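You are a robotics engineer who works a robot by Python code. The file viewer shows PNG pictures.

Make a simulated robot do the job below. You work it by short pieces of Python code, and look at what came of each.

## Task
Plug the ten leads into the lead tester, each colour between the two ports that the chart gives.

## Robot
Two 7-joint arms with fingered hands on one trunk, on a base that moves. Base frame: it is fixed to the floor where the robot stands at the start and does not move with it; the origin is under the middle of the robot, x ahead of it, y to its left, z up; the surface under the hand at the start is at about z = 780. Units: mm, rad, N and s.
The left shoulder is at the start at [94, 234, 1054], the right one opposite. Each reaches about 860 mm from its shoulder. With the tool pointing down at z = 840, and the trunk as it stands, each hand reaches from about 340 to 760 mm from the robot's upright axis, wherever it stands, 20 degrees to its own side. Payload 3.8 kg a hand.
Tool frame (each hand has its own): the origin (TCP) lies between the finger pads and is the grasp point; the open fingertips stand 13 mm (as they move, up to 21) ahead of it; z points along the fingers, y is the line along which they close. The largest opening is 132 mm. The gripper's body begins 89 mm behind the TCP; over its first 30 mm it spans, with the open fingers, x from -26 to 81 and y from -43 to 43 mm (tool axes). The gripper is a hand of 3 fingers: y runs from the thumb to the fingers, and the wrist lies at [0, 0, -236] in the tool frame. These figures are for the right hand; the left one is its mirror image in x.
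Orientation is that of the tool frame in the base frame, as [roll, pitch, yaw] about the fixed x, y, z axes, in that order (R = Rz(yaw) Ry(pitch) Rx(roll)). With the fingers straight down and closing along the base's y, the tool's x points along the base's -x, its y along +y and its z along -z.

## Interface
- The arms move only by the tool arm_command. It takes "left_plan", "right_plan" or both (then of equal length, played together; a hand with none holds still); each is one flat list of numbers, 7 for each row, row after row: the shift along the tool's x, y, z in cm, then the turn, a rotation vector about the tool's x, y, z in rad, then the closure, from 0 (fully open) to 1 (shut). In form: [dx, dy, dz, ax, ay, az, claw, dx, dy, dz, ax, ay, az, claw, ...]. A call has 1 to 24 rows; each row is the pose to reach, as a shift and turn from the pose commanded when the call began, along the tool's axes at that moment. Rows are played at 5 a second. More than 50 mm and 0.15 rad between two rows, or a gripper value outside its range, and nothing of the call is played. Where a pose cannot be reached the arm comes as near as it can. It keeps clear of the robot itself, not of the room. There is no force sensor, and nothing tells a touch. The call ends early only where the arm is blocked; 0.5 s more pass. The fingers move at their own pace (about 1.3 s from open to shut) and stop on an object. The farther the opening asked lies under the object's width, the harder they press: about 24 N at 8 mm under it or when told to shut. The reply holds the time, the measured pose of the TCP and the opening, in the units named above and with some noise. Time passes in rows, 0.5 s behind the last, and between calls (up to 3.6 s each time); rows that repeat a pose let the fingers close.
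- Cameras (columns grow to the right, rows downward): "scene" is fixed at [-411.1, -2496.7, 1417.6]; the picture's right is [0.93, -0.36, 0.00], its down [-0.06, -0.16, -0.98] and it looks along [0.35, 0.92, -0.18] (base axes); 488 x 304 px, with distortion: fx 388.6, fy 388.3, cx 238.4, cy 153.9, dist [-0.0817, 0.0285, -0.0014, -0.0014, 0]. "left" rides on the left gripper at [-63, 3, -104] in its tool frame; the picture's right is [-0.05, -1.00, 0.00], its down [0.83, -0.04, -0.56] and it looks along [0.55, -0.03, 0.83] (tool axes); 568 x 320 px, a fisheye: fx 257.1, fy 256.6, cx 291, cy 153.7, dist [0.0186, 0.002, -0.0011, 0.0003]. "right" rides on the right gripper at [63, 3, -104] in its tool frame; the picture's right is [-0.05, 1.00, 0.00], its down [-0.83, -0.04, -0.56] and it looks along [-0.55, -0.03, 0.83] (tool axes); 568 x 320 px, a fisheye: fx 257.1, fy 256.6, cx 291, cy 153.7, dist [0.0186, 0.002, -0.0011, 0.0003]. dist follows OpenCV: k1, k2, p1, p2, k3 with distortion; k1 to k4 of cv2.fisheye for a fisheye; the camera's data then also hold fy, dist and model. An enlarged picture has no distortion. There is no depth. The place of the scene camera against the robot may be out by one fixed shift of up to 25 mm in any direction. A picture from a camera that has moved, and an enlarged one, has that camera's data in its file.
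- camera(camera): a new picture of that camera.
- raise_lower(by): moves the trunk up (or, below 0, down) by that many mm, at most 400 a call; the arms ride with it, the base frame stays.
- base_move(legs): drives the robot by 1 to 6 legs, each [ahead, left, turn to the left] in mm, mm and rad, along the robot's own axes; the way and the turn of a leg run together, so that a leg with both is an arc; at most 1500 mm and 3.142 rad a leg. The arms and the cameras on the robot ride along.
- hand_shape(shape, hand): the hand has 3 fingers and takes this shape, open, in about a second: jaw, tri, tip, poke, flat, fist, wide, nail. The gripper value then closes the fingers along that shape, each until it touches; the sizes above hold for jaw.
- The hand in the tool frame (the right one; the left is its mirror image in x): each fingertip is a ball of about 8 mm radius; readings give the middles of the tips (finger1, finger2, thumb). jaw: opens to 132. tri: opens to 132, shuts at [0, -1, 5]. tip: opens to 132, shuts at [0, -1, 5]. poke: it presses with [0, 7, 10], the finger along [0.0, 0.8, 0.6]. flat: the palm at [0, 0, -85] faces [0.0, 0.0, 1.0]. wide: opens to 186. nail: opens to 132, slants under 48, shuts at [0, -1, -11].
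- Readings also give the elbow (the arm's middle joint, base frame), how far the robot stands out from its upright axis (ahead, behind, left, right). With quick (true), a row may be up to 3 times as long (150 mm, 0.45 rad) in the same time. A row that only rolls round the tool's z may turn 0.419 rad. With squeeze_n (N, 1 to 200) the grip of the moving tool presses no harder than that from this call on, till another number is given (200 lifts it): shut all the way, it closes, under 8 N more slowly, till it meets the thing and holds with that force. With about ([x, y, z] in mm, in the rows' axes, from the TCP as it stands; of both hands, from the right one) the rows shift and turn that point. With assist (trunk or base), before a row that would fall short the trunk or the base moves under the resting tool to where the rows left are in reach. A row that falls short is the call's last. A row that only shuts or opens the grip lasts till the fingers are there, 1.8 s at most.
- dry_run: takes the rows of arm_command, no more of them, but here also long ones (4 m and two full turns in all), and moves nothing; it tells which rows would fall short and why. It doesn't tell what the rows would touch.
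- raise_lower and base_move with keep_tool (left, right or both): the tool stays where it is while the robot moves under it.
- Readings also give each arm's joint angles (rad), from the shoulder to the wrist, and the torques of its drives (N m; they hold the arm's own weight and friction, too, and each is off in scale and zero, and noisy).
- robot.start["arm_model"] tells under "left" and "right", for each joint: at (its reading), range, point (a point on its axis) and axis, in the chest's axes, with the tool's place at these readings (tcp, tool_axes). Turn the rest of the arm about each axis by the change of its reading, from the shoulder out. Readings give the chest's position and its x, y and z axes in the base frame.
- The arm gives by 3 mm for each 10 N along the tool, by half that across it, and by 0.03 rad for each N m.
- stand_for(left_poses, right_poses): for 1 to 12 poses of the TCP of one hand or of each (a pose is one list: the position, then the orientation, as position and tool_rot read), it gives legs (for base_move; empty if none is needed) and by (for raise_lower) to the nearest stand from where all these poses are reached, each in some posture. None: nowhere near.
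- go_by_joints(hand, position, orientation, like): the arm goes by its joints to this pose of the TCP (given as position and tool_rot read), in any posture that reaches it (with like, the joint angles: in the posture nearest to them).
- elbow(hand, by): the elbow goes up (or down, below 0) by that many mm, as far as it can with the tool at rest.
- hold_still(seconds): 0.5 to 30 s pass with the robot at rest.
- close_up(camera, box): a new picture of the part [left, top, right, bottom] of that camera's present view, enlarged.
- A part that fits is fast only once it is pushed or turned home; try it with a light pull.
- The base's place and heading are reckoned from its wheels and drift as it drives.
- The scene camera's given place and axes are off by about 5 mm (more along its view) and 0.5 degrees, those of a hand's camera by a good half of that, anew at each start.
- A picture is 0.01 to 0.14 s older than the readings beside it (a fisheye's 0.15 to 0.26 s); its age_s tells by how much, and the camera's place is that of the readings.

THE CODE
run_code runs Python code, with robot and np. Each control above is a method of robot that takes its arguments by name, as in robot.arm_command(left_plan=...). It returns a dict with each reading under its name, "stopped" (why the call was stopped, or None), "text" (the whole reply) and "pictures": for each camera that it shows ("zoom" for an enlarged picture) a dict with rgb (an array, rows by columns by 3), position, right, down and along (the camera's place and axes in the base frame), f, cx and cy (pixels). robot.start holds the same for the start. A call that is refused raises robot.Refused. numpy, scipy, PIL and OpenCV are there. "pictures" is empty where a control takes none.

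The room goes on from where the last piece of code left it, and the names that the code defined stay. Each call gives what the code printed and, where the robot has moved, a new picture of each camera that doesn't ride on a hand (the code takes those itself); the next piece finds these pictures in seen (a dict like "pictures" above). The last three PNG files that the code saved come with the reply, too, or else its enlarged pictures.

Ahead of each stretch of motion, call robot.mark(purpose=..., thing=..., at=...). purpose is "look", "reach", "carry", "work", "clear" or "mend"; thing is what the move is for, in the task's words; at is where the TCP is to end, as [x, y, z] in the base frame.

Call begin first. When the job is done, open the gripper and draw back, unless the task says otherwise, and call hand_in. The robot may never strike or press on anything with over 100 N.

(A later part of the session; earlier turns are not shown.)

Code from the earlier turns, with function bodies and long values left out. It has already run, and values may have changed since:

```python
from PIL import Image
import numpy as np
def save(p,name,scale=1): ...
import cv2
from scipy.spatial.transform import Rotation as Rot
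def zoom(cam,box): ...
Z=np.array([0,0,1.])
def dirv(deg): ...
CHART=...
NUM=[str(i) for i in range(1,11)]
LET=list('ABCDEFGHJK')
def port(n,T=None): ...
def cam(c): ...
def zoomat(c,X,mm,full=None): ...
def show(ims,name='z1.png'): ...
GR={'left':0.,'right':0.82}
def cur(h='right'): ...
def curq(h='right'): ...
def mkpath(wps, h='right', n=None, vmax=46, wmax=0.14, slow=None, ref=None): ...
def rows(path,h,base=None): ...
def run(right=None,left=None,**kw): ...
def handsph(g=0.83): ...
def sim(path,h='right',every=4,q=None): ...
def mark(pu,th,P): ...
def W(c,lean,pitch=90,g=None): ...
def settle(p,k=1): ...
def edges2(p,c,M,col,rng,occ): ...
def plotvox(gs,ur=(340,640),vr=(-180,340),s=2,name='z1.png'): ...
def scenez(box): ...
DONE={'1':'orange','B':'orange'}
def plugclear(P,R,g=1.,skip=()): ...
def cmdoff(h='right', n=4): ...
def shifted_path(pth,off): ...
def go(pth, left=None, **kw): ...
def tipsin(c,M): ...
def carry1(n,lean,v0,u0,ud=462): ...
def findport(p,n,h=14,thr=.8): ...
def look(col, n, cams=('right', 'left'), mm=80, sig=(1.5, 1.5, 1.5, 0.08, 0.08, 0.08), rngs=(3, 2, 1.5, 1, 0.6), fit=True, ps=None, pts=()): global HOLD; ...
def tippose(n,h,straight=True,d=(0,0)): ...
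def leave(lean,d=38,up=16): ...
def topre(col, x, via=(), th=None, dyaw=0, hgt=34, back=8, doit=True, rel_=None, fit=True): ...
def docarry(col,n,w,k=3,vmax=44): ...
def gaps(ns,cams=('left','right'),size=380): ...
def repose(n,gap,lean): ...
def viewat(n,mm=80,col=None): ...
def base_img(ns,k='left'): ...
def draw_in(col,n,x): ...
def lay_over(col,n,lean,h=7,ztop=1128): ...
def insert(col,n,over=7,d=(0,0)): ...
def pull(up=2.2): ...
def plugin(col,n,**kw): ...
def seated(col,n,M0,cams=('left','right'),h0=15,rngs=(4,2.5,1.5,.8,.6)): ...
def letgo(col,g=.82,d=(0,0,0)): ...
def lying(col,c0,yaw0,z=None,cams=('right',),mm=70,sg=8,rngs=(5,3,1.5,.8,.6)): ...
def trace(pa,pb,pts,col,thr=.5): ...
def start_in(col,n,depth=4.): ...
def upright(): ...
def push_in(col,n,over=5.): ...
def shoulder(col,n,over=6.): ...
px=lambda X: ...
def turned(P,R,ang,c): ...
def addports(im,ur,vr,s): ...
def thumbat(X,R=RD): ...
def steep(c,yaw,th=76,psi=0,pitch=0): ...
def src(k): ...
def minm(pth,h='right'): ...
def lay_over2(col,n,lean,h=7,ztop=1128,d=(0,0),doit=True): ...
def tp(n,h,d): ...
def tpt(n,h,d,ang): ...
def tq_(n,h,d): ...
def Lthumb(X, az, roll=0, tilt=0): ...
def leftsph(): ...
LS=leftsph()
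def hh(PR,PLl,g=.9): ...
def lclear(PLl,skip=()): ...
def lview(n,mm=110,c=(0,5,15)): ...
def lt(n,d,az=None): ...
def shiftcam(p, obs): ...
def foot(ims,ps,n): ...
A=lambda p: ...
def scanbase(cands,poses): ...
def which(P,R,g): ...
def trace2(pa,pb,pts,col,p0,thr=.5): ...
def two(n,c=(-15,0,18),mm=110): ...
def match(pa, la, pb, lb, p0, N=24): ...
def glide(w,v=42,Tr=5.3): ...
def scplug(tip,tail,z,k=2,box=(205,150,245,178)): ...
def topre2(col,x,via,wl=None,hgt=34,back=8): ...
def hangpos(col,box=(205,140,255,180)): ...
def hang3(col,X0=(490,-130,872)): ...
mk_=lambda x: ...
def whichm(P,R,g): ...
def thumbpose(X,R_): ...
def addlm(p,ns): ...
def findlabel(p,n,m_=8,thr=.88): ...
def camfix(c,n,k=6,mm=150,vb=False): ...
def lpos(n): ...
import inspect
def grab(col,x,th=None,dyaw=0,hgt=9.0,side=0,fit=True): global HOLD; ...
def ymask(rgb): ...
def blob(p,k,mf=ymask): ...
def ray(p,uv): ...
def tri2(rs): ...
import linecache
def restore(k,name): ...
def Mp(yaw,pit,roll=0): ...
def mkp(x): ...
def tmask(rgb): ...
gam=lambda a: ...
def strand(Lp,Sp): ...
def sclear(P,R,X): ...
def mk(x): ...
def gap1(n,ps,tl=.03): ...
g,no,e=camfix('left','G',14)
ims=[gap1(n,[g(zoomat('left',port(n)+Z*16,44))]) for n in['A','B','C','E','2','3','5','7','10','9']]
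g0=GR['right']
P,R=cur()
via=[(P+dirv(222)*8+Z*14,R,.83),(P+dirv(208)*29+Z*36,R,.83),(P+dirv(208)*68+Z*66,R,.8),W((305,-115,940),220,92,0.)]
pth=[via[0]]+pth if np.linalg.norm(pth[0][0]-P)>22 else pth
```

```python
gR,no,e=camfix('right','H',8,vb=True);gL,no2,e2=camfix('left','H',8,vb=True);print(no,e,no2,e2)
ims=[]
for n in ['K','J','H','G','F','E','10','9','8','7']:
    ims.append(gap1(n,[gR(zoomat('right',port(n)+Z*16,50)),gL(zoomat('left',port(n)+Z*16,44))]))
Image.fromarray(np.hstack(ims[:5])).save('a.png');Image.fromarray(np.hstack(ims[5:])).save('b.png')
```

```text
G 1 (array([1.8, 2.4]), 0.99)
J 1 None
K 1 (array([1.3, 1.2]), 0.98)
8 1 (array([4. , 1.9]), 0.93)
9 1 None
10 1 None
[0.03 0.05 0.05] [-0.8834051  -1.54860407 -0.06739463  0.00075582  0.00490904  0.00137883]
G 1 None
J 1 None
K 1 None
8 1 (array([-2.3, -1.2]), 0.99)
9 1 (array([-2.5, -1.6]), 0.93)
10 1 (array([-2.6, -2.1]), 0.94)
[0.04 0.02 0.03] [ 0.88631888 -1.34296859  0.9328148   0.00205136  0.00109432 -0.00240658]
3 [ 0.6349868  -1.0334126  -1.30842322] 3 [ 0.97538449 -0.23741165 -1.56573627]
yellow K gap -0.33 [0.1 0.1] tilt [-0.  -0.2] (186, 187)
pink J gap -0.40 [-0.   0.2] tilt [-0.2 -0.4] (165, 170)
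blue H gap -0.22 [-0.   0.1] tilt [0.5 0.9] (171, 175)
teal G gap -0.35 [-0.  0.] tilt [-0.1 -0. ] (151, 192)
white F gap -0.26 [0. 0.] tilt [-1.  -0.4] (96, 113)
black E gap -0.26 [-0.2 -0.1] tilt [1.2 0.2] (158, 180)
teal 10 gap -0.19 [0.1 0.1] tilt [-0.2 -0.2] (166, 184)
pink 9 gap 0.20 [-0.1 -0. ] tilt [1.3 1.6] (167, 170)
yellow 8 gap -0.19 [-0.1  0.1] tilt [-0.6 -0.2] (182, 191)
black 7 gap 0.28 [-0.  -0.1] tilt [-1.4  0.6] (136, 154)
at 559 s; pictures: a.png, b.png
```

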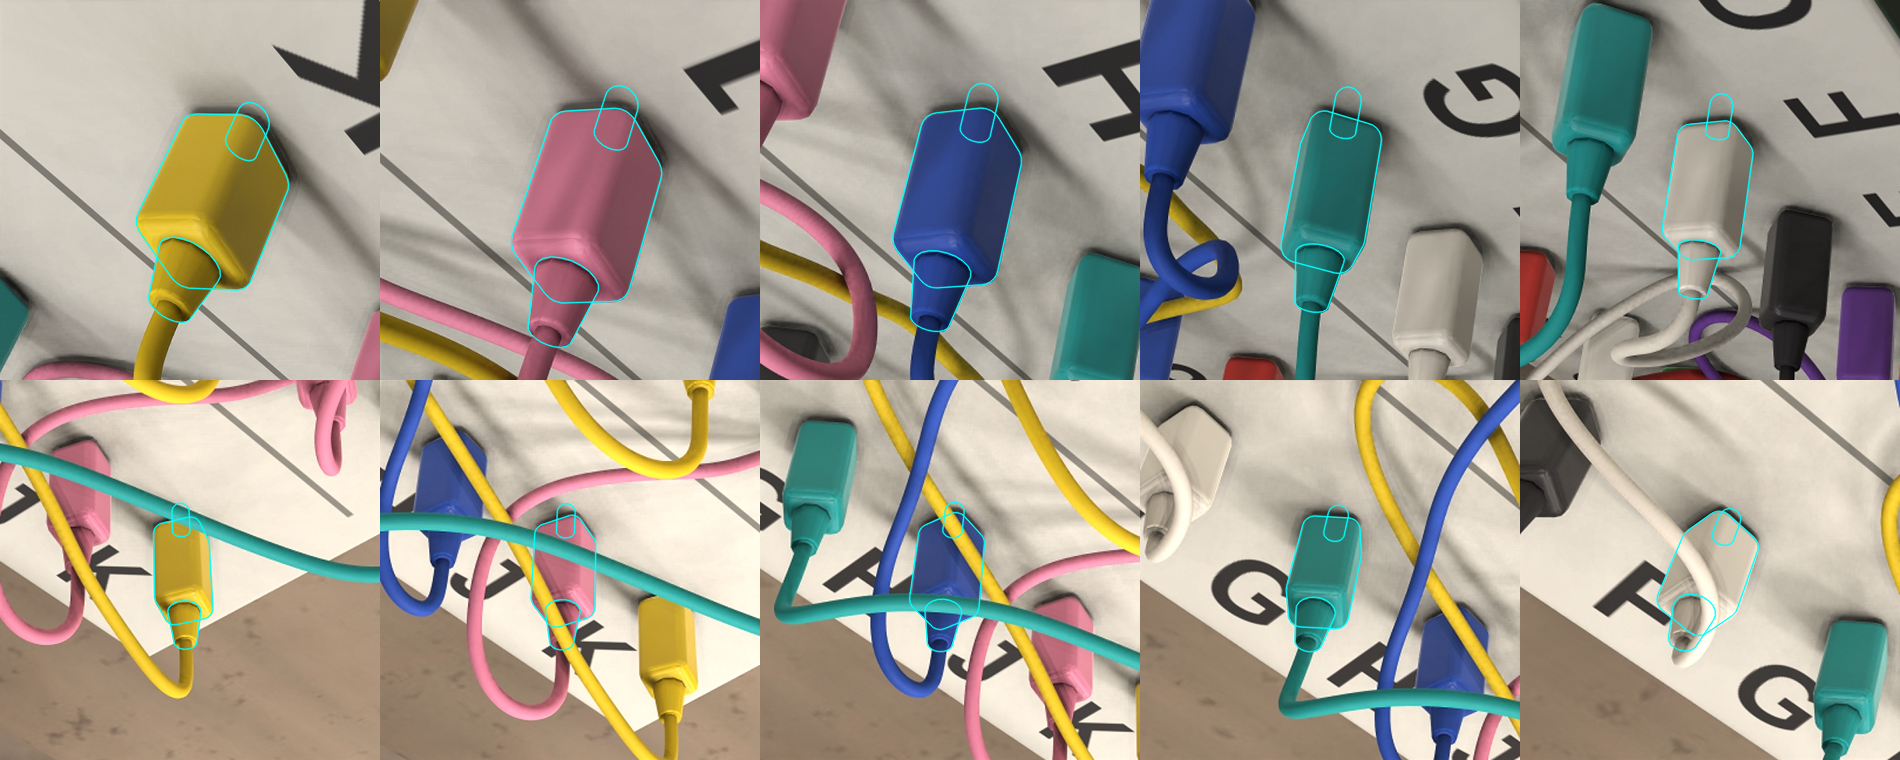

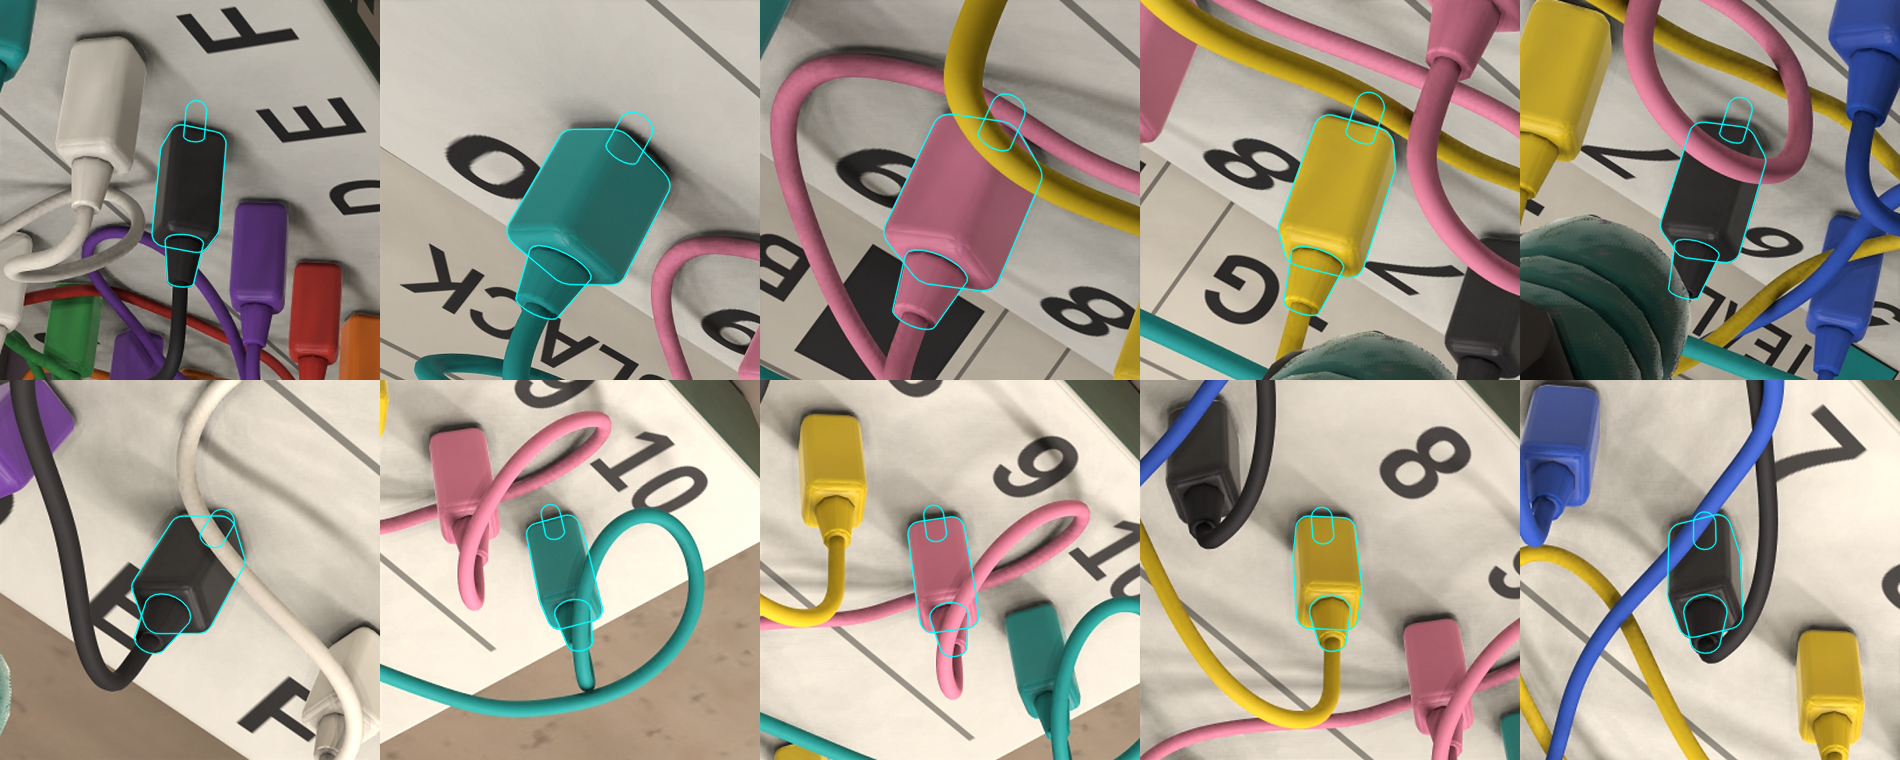

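```python
ims=[]
for n in ['D','C','B','A','6','5','4','3','2','1']:
    ps=[]
    for k,g_ in(('right',gR),('left',gL)):
        try: ps.append(g_(zoomat(k,port(n)+Z*16,50)))
        except Exception as ex: print(n,k,'no view')
    im=gap1(n,ps);ims.append(im if im.shape[0]==760 else np.vstack([im,im*0]))
Image.fromarray(np.hstack(ims[:5])).save('a.png');Image.fromarray(np.hstack(ims[5:])).save('b.png')
```

```text
purple D gap -0.23 [-0.1  0.2] tilt [ 1.6 -0.5] (170, 175)
red C gap -0.51 [-0.   0.2] tilt [0.4 0.1] (190, 197)
orange B gap 0.06 [-0.1  0.2] tilt [1.6 0.6] (187, 188)
green A gap -0.50 [-0.   0.3] tilt [ 0.8 -0. ] (172, 180)
blue 6 gap -0.29 [0. 0.] tilt [ 0.6 -0.1] (144, 164)
red 5 gap 0.01 [0.1 0.1] tilt [-1.5  1.2] (115, 138)
white 4 gap -0.23 [0.1 0.2] tilt [ 0.2 -0.4] (142, 148)
green 3 gap -0.63 [-0.   0.2] tilt [0.  0.3] (154, 166)
purple 2 gap -0.37 [0.1 0.2] tilt [-0.3  0. ] (150, 162)
orange 1 gap -0.43 [-0.   0.2] tilt [-0.1 -1. ] (143, 155)
at 559 s; pictures: a.png, b.png
```

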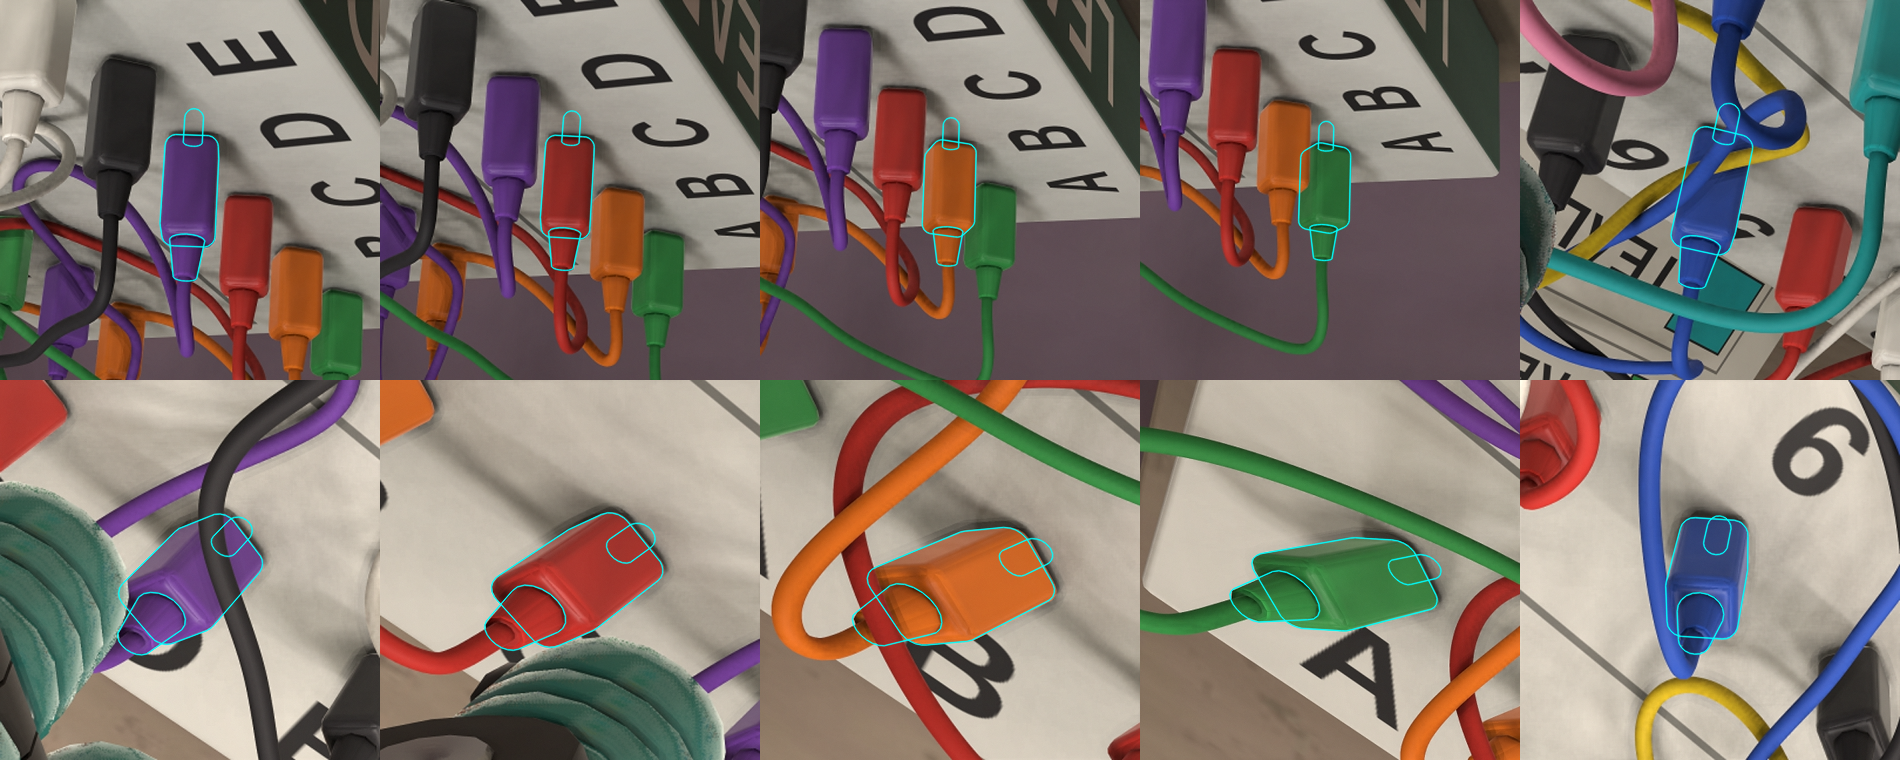

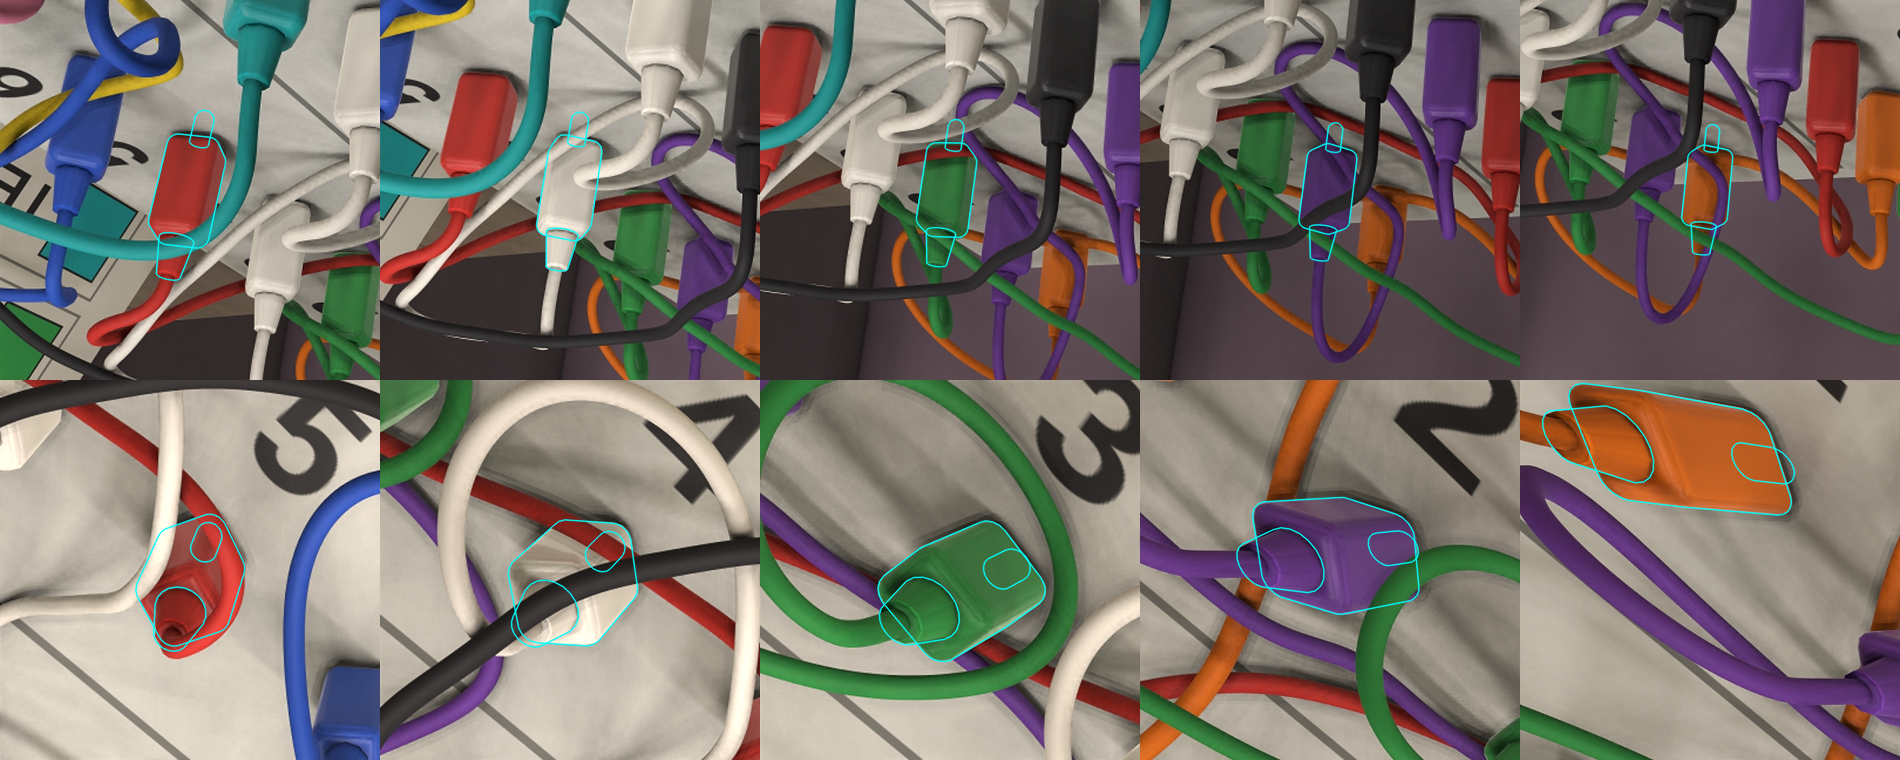

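```python
print(np.round(LS,0));print(cur('left'),GR,np.round(curq('left'),2))
```

```text
[[  12.   74.    5.    8.]
 [  12.   72.   -3.    9.]
 [  12.   71.  -11.   10.]
 [  12.   70.  -19.   10.]
 [  12.   70.  -19.   10.]
 [  12.   65.  -30.   11.]
 [  12.   60.  -40.   12.]
 [  12.   55.  -51.   13.]
 [  12.   55.  -51.   13.]
 [  12.   47.  -64.   14.]
 [  12.   40.  -77.   14.]
 [  12.   32.  -90.   15.]
 [ -12.   74.    5.    8.]
 [ -12.   72.   -3.    9.]
 [ -12.   71.  -11.   10.]
 [ -12.   70.  -19.   10.]
 [ -12.   70.  -19.   10.]
 [ -12.   65.  -30.   11.]
 [ -12.   60.  -40.   12.]
 [ -12.   55.  -51.   13.]
 [ -12.   55.  -51.   13.]
 [ -12.   47.  -64.   14.]
 [ -12.   40.  -77.   14.]
 [ -12.   32.  -90.   15.]
 [   0.  -75.    4.    8.]
 [   0.  -74.   -3.    9.]
 [   0.  -74.  -10.   10.]
 [   0.  -74.  -18.   11.]
 [   0.  -74.  -18.   10.]
 [   0.  -70.  -29.   11.]
 [   0.  -65.  -39.   12.]
 [   0.  -61.  -50.   14.]
 [   0.  -61.  -50.   13.]
 [   0.  -51.  -63.   14.]
 [   0.  -42.  -77.   14.]
 [   0.  -32.  -90.   15.]
 [   0.  -18. -110.   30.]
 [   0.  -18. -125.   30.]
 [   0.   18. -110.   30.]
 [   0.   18. -125.   30.]
 [   0.    0. -140.   36.]
 [   0.    0. -164.   38.]
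 [   0.    0. -188.   39.]
 [   0.    0. -212.   40.]
 [   0.    0. -236.   42.]
 [ -40.    0. -118.   12.]
 [ -53.    2. -114.   17.]
 [ -66.    3. -110.   22.]
 [   0.   45. -120.   18.]]
(array([ 571.59189458,   79.84488744, 1004.7       ]), array([[-0.70541991, -0.7067828 , -0.05329935],
       [-0.70460305,  0.70742883, -0.05548867],
       [ 0.07692393, -0.00158793, -0.9970357 ]])) {'left': 0.0, 'right': 0.0} [ 1.98  0.99 -1.06  1.25 -1.44  1.87 -0.04]
at 559 s; pictures: none, as the robot has not moved
```

```python
Pl,Rl=cur('left')
wr=[W((345,-190,975),228,86,0.),W((370,-330,1000),236,78,0.)]
Rl2=Rot.from_euler('z',25,degrees=True).as_matrix()@Rl
wl=[(Pl+[-45,70,28],Rot.from_euler('z',8,degrees=True).as_matrix()@Rl,0.),(np.array([400,330,1040.]),Rl2,0.)]
pr_=mkpath(wr,vmax=40);pl_=mkpath(wl,'left',vmax=40);N=max(len(pr_),len(pl_));pr_=mkpath(wr,n=N);pl_=mkpath(wl,'left',n=N)
print(N,[lclear(a[:2]) for a in pl_[::2]],[plugclear(*a)[0] for a in pr_],min(hh(a[:2],b[:2])[0] for a,b in zip(pr_,pl_)))
print(robot.dry_run(right_plan=rows(pr_,'right'),left_plan=rows(pl_,'left'))['text'])
```

```text
9 [((99, None), {'table': 219, 'tester': 168, 'chart': 84}), ((99, None), {'table': 239, 'tester': 188, 'chart': 123}), ((99, None), {'table': 243, 'tester': 192, 'chart': 161}), ((99, None), {'table': 245, 'tester': 195, 'chart': 206}), ((99, None), {'table': 247, 'tester': 196, 'chart': 247})] [93, 97, 99, 99, 99, 99, 99, 99, 99] 272.0
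right hand would fall short: row 1, 2, 3, 4, 5, 6, 7, 8, 9 (row 1: joint 4, 7 at its end (1 is at the shoulder); short by 10.0 mm and 0.017 rad; another posture of the arm reaches the last pose; with assist the robot looks for a place from which the rows are in reach)
left fingertips at the last pose, as now bent (base frame): [[181.0, 461.0, 1032.0], [182.0, 437.0, 1034.0], [330.0, 451.0, 1033.0]]
right fingertips at the last pose, as now bent (base frame): [[408.0, -199.0, 986.0], [405.0, -177.0, 994.0], [520.0, -177.0, 1005.0]]
at 559 s; pictures: scene
```

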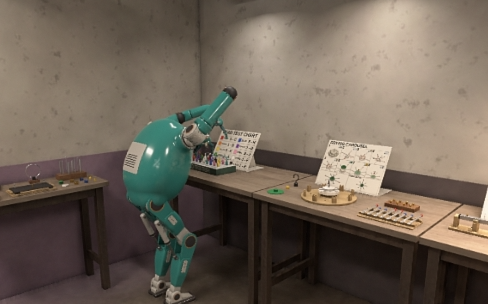

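```python
wr=[W((350,-115,962),230,76,0.),W((375,-220,990),238,64,0.),W((385,-340,1000),244,58,0.)]
pr_=mkpath(wr,vmax=40);pl_=mkpath(wl,'left',vmax=40);N=max(len(pr_),len(pl_));pr_=mkpath(wr,n=N);pl_=mkpath(wl,'left',n=N)
print(N,[plugclear(*a)[0] for a in pr_],min(hh(a[:2],b[:2])[0] for a,b in zip(pr_,pl_)))
S=handsph(0.);print([np.round((S[[0,12,24],:3]@a[1].T+a[0])).tolist() for a in pr_[:5]])
sim(pr_,every=2)
print(robot.dry_run(right_plan=rows(pr_,'right'),left_plan=rows(pl_,'left'))['text'])
```

```text
9 [89, 93, 99, 99, 99, 99, 99, 99, 99] 263.3
[[[260.0, -64.0, 922.0], [267.0, -44.0, 933.0], [399.0, -112.0, 947.0]], [[268.0, -83.0, 935.0], [275.0, -62.0, 945.0], [408.0, -128.0, 959.0]], [[279.0, -116.0, 953.0], [286.0, -95.0, 960.0], [421.0, -157.0, 973.0]], [[288.0, -159.0, 969.0], [294.0, -136.0, 973.0], [433.0, -190.0, 983.0]], [[296.0, -202.0, 980.0], [301.0, -179.0, 984.0], [443.0, -225.0, 990.0]]]
1 [ 2.68  0.94 -1.84  2.39 -1.56  0.8   2.38] e0 m0.13 [ 299. -439. 1311.]
3 [ 2.52  1.13 -1.66  2.25 -1.22  1.14  1.87] e0 m0.26 [ 297. -499. 1275.]
5 [ 2.44  1.31 -1.58  2.19 -1.13  1.37  1.53] e0 m0.32 [ 272. -552. 1251.]
7 [ 2.4   1.49 -1.57  2.16 -1.12  1.52  1.27] e0 m0.35 [ 235. -593. 1235.]
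8 [ 2.38  1.54 -1.57  2.16 -1.12  1.55  1.21] e0 m0.36 [ 224. -603. 1230.]
9 rows; clearance {'table': (133, 0), 'tester': (108, 0), 'chart': (231, 4), 'wall': (385, 8), 'hook': (335, 8)}
every row is in reach
left fingertips at the last pose, as now bent (base frame): [[181.0, 461.0, 1032.0], [182.0, 437.0, 1034.0], [330.0, 451.0, 1033.0]]
right fingertips at the last pose, as now bent (base frame): [[429.0, -213.0, 999.0], [422.0, -190.0, 999.0], [537.0, -172.0, 1000.0]]
at 559 s; pictures: scene
```

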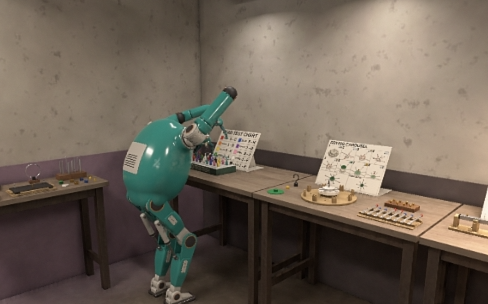

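```python
sim(pl_,'left',every=4)
mark('clear','lead tester',pr_[-1][0]);run(pr_,pl_)
save(scenez((160,135,260,190)),'s.png',2.6);save(cam('left'),'l.png',2)
a=np.asarray(robot.start['pictures']['scene']['rgb']);b=np.asarray(robot.camera(camera='scene')['pictures']['scene']['rgb'])
Image.fromarray(np.vstack([cv2.resize(x[100:260,0:488],None,fx=3,fy=3,interpolation=cv2.INTER_CUBIC) for x in(a,b)])).save('d.png')
```

```text
3 [ 2.37  1.43 -1.67  1.55 -1.1   1.67  0.03] e0 m0.34 [ 250.  347. 1231.]
7 [ 2.47  1.84 -1.74  1.72 -1.16  1.78  0.02] e0 m0.23 [ 139.  413. 1205.]
8 [ 2.45  1.89 -1.71  1.73 -1.18  1.8   0.01] e0 m0.21 [ 126.  418. 1199.]
9 rows; clearance {'table': (219, 0), 'tester': (168, 0), 'chart': (83, 0), 'wall': (132, 8), 'hook': (712, 0)}
right t 560.9 pinch [ 381.6 -337.3  997.3] w 132.1 q [ 2.62  1.52 -1.86  2.17 -1.09  1.44  1.17] el [ 213. -595. 1254.] stopped None
left t 560.9 pinch [ 400.1  334.5 1033.2] w 132.1 q [ 1.85  1.89 -1.1   1.73 -1.16  1.81  0.03] el [ 124.  421. 1194.] stopped None
at 561 s; pictures: scene, s.png, l.png, d.png
```

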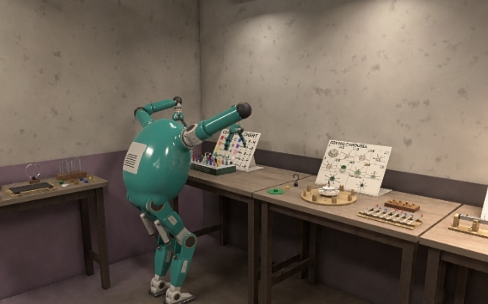

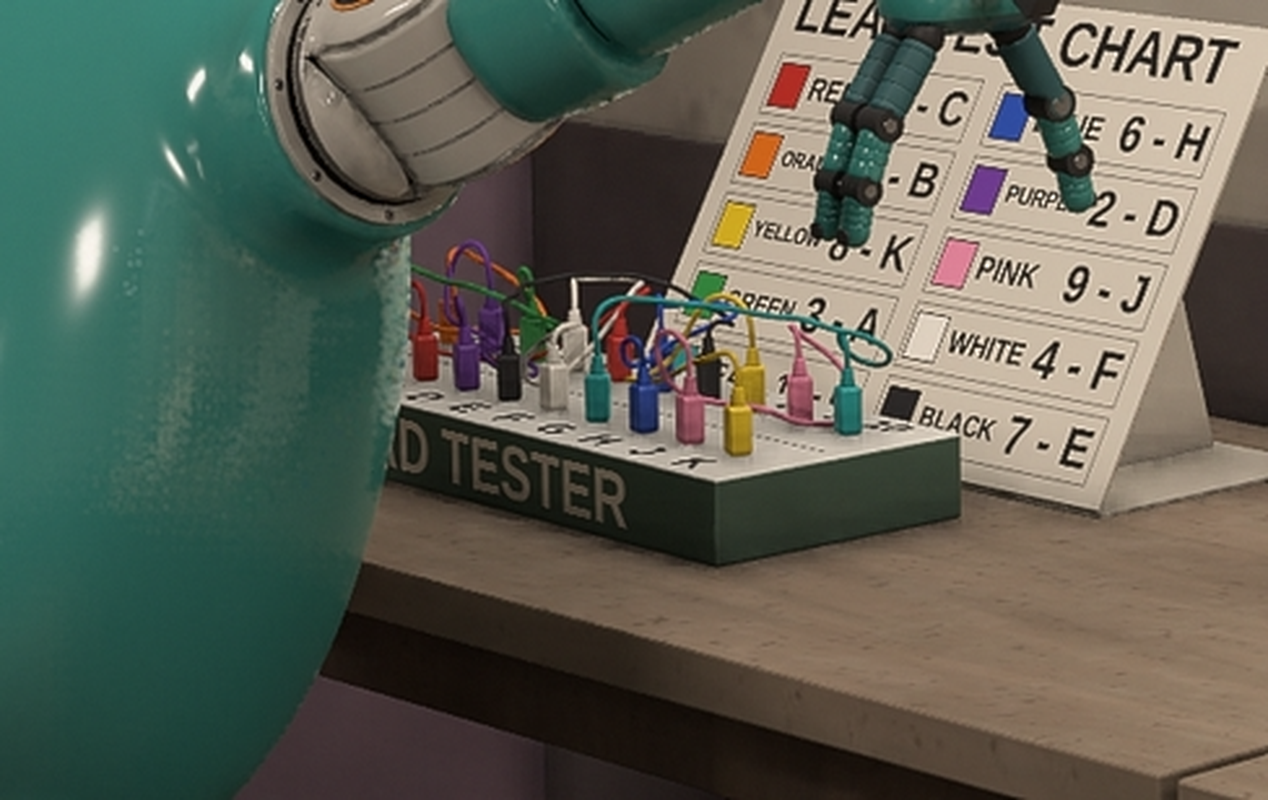

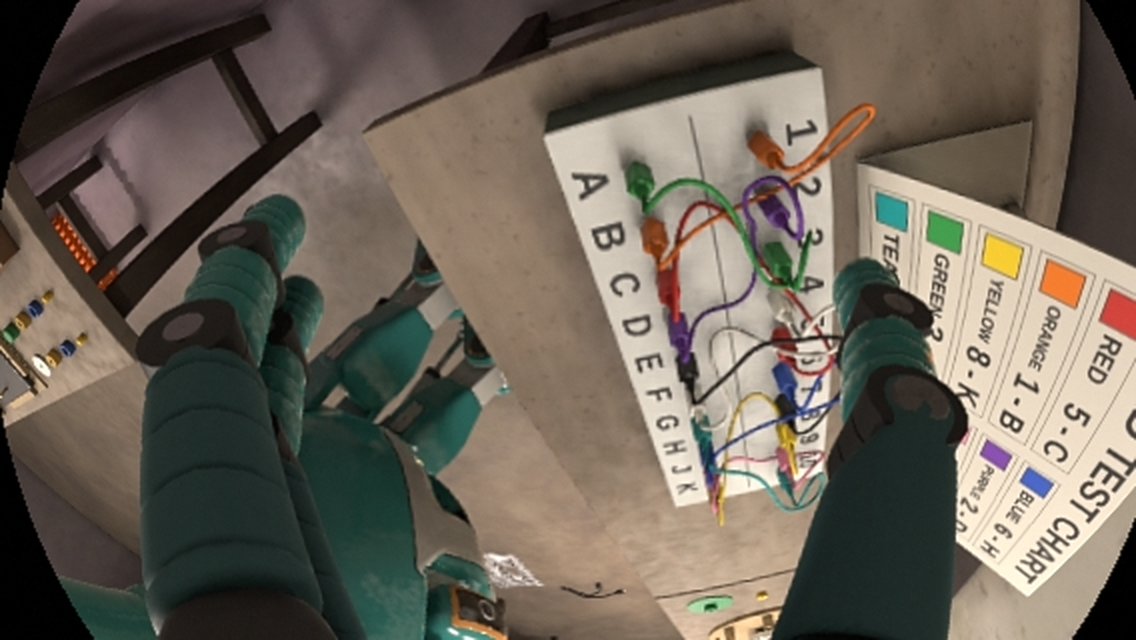

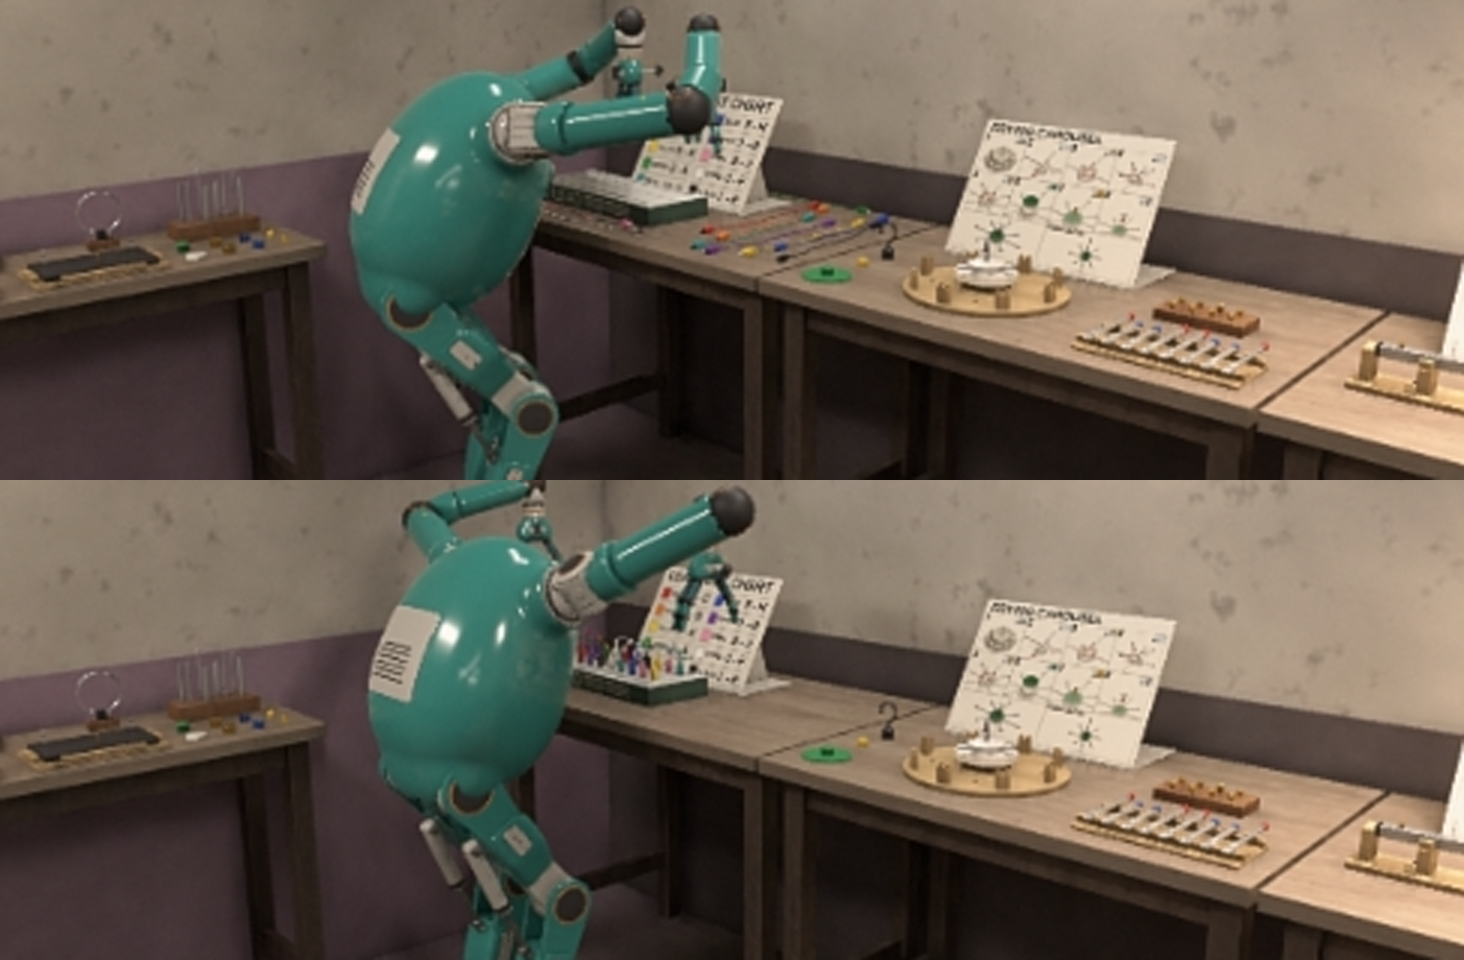

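```python
show([cv2.resize(zoom('left',(270,275,325,315))['rgb'],(700,568)),zoomat('left',[456,90,840],430)['rgb'],zoomat('right',[456,20,845],380)['rgb']])
print({n:DONE[n] for n in NUM+LET},CHART)
```

```text
{'1': 'orange', '2': 'purple', '3': 'green', '4': 'white', '5': 'red', '6': 'blue', '7': 'black', '8': 'yellow', '9': 'pink', '10': 'teal', 'A': 'green', 'B': 'orange', 'C': 'red', 'D': 'purple', 'E': 'black', 'F': 'white', 'G': 'teal', 'H': 'blue', 'J': 'pink', 'K': 'yellow'} {'red': ('5', 'C'), 'orange': ('1', 'B'), 'yellow': ('8', 'K'), 'green': ('3', 'A'), 'teal': ('10', 'G'), 'blue': ('6', 'H'), 'purple': ('2', 'D'), 'pink': ('9', 'J'), 'white': ('4', 'F'), 'black': ('7', 'E')}
at 561 s; pictures: z1.png
```

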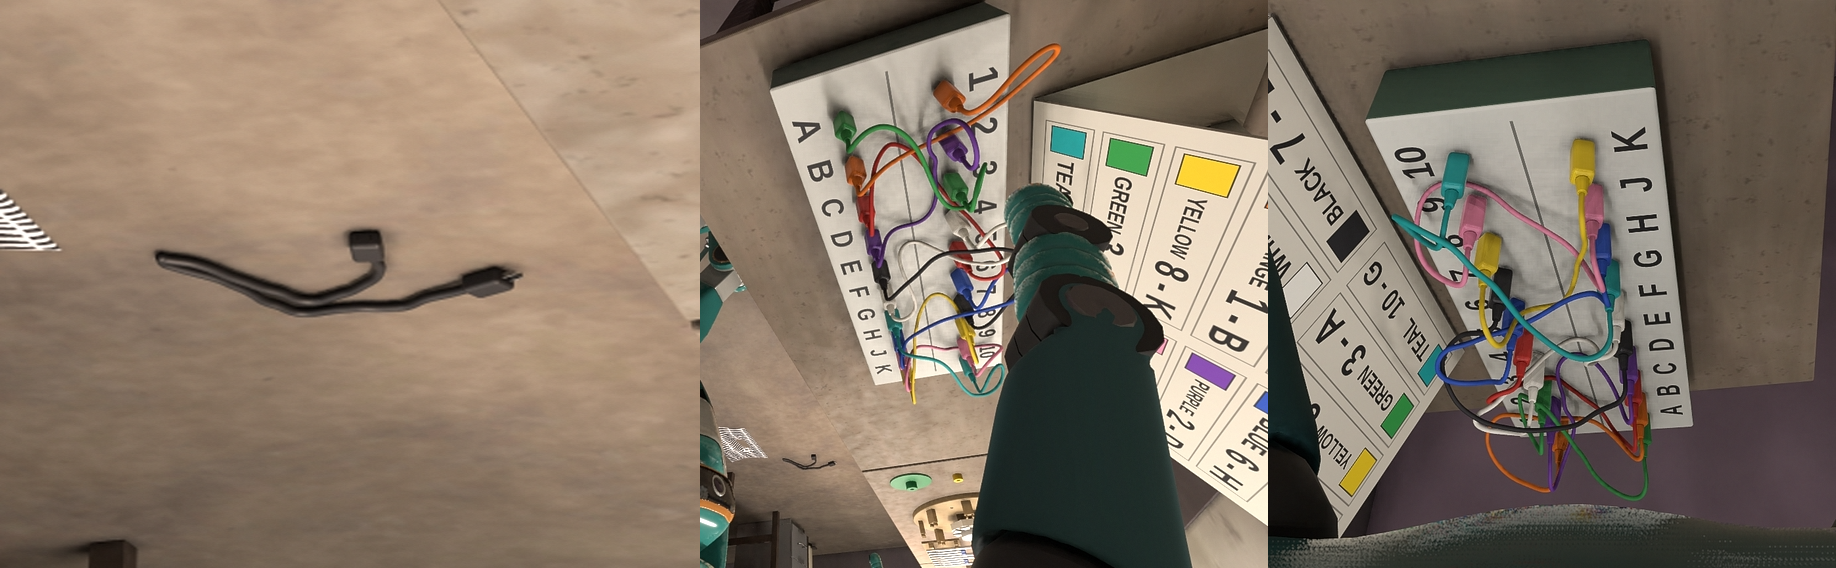

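Request:
hand_in()

```text
Handed in.
```

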